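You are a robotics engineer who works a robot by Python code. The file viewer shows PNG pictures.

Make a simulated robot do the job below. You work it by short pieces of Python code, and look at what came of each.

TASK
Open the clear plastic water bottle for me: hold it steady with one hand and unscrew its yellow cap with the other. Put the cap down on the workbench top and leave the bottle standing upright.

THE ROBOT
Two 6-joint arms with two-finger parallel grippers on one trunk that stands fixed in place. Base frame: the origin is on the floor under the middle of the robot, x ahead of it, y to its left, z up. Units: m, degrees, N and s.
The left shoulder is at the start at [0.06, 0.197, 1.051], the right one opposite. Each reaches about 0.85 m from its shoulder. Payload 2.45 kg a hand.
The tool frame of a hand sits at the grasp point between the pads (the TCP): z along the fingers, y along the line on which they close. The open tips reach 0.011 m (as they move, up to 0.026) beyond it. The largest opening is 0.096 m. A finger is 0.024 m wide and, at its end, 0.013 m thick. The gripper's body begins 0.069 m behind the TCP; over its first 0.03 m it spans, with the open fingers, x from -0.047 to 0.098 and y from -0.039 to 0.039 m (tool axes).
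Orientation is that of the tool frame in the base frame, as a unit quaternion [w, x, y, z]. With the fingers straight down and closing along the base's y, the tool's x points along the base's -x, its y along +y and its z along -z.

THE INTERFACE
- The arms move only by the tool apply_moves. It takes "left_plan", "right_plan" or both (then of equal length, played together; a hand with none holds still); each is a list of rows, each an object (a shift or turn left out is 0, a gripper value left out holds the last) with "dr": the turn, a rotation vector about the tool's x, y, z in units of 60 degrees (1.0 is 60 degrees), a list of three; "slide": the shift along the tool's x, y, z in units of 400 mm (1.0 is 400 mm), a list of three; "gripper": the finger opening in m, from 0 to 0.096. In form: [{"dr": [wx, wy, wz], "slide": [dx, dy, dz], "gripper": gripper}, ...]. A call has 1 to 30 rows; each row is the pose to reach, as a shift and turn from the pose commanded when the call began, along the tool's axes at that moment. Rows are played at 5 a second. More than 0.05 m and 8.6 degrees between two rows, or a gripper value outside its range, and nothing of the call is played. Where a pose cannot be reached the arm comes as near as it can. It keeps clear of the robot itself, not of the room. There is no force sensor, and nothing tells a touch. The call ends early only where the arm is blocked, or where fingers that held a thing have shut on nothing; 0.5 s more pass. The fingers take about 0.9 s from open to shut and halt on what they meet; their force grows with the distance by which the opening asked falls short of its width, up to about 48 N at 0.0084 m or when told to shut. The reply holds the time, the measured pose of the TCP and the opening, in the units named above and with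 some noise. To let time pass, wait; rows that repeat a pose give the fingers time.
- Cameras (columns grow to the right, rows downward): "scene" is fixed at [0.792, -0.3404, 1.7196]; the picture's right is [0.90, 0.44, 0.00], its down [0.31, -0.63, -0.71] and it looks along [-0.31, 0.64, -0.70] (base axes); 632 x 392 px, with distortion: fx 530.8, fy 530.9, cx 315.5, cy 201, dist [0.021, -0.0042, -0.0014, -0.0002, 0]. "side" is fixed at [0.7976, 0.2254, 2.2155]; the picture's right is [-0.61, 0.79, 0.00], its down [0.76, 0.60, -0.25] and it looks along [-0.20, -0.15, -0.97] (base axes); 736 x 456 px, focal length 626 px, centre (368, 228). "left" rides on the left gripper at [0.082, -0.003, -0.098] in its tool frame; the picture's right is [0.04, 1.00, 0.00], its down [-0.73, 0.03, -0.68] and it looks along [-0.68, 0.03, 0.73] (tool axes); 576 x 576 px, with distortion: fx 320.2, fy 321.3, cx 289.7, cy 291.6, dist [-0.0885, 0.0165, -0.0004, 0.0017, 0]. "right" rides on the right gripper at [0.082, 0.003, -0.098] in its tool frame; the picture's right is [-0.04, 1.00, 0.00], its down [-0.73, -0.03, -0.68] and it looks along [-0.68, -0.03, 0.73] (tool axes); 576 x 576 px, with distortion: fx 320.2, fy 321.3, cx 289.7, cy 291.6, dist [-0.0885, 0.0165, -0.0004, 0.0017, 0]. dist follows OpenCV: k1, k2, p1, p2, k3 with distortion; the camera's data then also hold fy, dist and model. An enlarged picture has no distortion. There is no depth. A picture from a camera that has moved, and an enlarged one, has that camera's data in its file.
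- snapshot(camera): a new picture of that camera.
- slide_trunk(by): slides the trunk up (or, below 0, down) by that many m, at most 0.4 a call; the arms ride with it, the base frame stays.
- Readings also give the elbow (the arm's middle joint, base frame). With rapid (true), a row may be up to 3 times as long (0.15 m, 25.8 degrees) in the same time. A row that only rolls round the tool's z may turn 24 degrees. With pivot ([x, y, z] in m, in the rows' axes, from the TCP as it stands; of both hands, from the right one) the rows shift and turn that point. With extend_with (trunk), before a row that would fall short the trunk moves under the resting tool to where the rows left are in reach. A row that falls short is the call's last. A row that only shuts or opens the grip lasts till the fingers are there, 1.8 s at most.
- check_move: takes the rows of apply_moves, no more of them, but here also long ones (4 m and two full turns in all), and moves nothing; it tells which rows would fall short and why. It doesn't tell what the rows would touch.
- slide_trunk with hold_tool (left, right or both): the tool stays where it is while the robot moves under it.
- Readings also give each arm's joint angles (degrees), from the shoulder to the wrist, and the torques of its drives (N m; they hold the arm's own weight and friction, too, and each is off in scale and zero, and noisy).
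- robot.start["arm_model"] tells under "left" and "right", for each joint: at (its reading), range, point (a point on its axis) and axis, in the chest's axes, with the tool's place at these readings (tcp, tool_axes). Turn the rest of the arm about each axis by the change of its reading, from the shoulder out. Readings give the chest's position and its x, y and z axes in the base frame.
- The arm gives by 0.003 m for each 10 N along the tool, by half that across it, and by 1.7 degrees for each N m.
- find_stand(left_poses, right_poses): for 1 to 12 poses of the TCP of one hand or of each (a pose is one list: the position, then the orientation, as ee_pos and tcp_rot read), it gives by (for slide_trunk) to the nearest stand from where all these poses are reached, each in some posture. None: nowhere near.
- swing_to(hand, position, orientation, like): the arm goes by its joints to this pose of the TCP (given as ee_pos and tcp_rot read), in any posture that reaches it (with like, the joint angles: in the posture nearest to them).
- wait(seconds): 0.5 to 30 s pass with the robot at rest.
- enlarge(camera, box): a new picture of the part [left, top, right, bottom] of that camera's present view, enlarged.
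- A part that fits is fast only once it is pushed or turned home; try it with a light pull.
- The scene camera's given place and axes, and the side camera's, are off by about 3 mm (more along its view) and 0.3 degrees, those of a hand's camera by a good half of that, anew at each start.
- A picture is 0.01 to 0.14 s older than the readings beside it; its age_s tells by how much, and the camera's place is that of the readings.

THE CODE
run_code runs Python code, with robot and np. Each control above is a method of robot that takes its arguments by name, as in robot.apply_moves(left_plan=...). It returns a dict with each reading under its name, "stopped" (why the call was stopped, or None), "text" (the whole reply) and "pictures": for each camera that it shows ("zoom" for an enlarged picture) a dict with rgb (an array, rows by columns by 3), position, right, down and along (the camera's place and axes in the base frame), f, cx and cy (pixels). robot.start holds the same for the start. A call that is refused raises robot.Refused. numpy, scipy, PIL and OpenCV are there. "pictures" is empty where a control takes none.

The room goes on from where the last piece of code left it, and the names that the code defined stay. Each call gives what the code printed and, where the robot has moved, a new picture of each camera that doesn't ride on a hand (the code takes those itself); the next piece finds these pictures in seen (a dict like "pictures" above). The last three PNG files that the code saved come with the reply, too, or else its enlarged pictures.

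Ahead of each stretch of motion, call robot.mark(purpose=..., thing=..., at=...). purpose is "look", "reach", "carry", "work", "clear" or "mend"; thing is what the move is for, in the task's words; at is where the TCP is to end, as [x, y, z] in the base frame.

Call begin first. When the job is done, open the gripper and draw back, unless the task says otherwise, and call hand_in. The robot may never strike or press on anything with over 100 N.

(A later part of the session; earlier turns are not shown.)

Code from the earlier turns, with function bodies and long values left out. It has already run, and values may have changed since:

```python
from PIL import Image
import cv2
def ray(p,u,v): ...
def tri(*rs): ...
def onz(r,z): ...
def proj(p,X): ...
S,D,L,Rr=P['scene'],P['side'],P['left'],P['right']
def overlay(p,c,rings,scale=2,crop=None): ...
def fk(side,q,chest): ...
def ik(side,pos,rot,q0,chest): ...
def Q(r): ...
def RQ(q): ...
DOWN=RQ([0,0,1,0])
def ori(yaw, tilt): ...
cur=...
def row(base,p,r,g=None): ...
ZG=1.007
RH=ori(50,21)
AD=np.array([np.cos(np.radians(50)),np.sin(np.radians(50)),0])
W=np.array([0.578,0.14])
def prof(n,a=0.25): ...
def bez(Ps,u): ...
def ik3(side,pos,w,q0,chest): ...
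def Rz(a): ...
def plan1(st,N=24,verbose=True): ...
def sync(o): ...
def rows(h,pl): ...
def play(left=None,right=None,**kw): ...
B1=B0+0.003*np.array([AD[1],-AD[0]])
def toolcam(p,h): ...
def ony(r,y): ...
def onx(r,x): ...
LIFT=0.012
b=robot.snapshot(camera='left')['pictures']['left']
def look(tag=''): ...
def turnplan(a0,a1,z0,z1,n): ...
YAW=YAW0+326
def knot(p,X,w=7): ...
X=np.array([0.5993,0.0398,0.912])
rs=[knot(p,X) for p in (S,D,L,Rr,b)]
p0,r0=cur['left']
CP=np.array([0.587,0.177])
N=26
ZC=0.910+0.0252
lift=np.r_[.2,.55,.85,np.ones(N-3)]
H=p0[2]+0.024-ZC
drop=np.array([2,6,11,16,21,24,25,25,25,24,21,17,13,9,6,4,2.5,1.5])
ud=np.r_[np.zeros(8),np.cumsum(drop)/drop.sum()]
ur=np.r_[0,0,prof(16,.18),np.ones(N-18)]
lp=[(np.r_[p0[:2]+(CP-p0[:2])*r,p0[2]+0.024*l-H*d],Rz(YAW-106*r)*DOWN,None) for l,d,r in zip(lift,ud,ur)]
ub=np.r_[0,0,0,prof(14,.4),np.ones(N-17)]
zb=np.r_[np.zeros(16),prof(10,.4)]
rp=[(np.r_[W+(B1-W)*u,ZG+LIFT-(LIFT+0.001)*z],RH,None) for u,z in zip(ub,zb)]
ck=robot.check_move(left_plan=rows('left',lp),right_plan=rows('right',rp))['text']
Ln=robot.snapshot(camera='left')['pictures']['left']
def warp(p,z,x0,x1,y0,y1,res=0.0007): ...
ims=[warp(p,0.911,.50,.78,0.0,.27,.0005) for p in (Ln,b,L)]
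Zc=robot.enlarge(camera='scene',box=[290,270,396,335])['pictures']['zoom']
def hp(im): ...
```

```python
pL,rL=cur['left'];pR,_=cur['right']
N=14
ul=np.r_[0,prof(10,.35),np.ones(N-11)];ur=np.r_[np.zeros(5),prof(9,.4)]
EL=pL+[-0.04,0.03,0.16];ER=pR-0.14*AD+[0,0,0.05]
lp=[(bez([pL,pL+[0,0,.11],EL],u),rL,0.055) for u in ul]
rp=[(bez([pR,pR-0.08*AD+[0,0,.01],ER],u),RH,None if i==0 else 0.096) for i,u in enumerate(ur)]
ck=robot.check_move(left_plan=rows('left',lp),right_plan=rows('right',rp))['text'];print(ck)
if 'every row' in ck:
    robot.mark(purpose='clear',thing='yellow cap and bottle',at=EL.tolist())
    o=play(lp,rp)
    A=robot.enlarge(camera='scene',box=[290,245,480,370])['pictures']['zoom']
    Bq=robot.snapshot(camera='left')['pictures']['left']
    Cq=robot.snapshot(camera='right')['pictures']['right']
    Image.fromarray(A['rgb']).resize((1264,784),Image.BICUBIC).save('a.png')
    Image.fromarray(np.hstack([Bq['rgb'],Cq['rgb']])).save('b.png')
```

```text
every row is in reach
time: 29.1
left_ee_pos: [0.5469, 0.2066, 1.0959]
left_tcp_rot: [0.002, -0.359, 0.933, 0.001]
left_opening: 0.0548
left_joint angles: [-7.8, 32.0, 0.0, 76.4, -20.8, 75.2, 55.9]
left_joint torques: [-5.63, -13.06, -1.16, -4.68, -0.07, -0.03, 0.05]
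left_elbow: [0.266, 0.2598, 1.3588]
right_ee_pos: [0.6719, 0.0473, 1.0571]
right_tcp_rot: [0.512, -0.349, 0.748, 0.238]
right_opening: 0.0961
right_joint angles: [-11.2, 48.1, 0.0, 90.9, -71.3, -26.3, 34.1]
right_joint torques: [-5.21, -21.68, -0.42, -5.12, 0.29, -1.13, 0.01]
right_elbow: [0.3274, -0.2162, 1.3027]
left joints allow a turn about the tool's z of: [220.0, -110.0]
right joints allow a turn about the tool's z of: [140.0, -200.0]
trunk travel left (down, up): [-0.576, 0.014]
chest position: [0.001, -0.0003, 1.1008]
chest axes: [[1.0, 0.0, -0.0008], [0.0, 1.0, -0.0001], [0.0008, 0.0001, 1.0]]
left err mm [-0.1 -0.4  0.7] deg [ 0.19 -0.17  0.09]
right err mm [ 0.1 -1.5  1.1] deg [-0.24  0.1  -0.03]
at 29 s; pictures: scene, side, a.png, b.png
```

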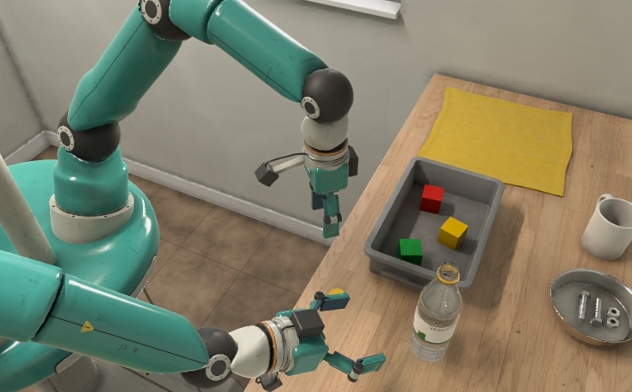

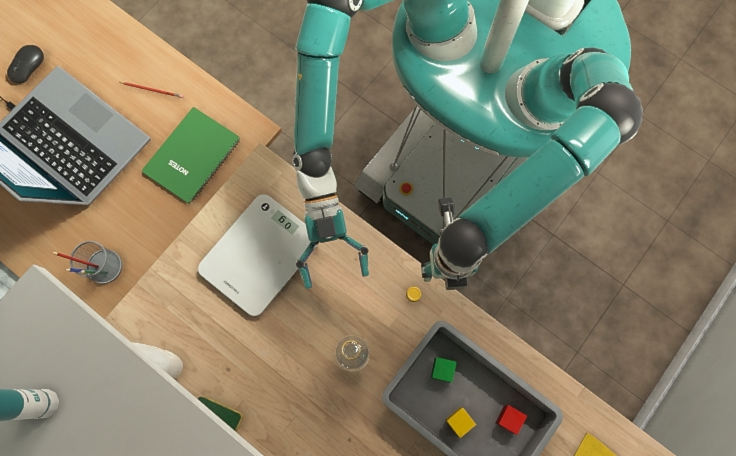

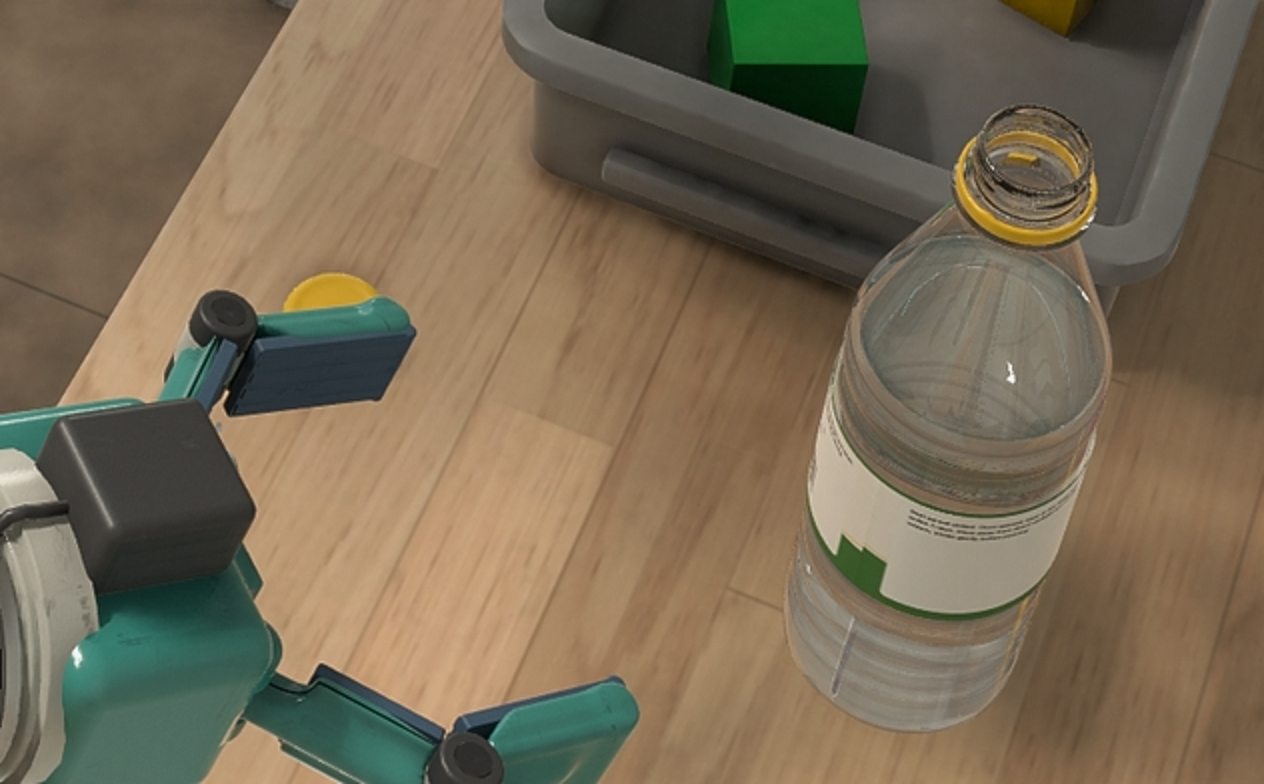

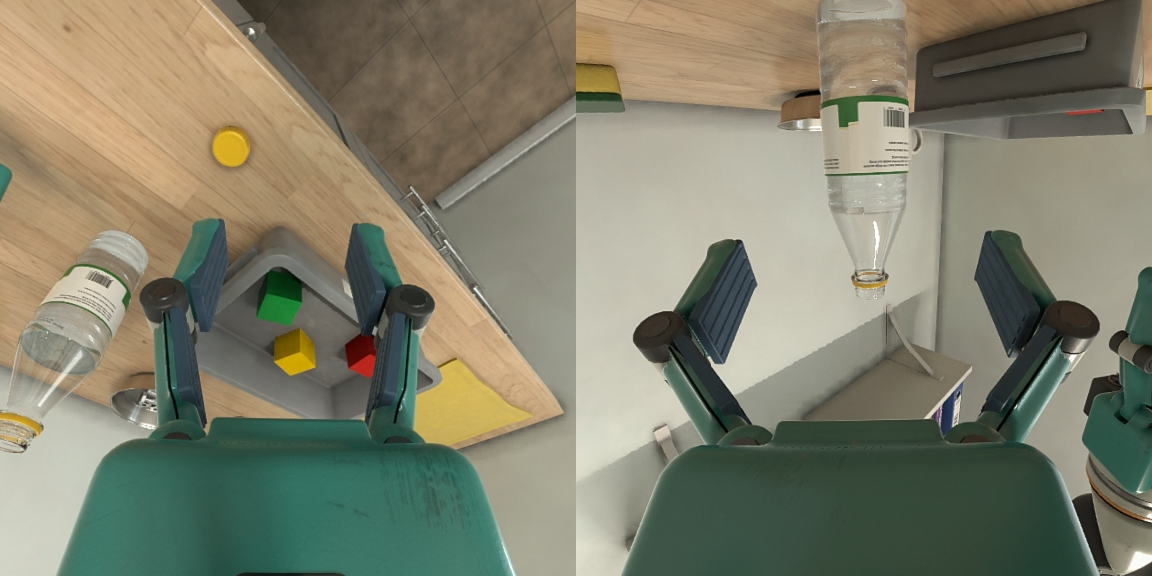

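Request:
hand_in()

```text
Handed in.
```

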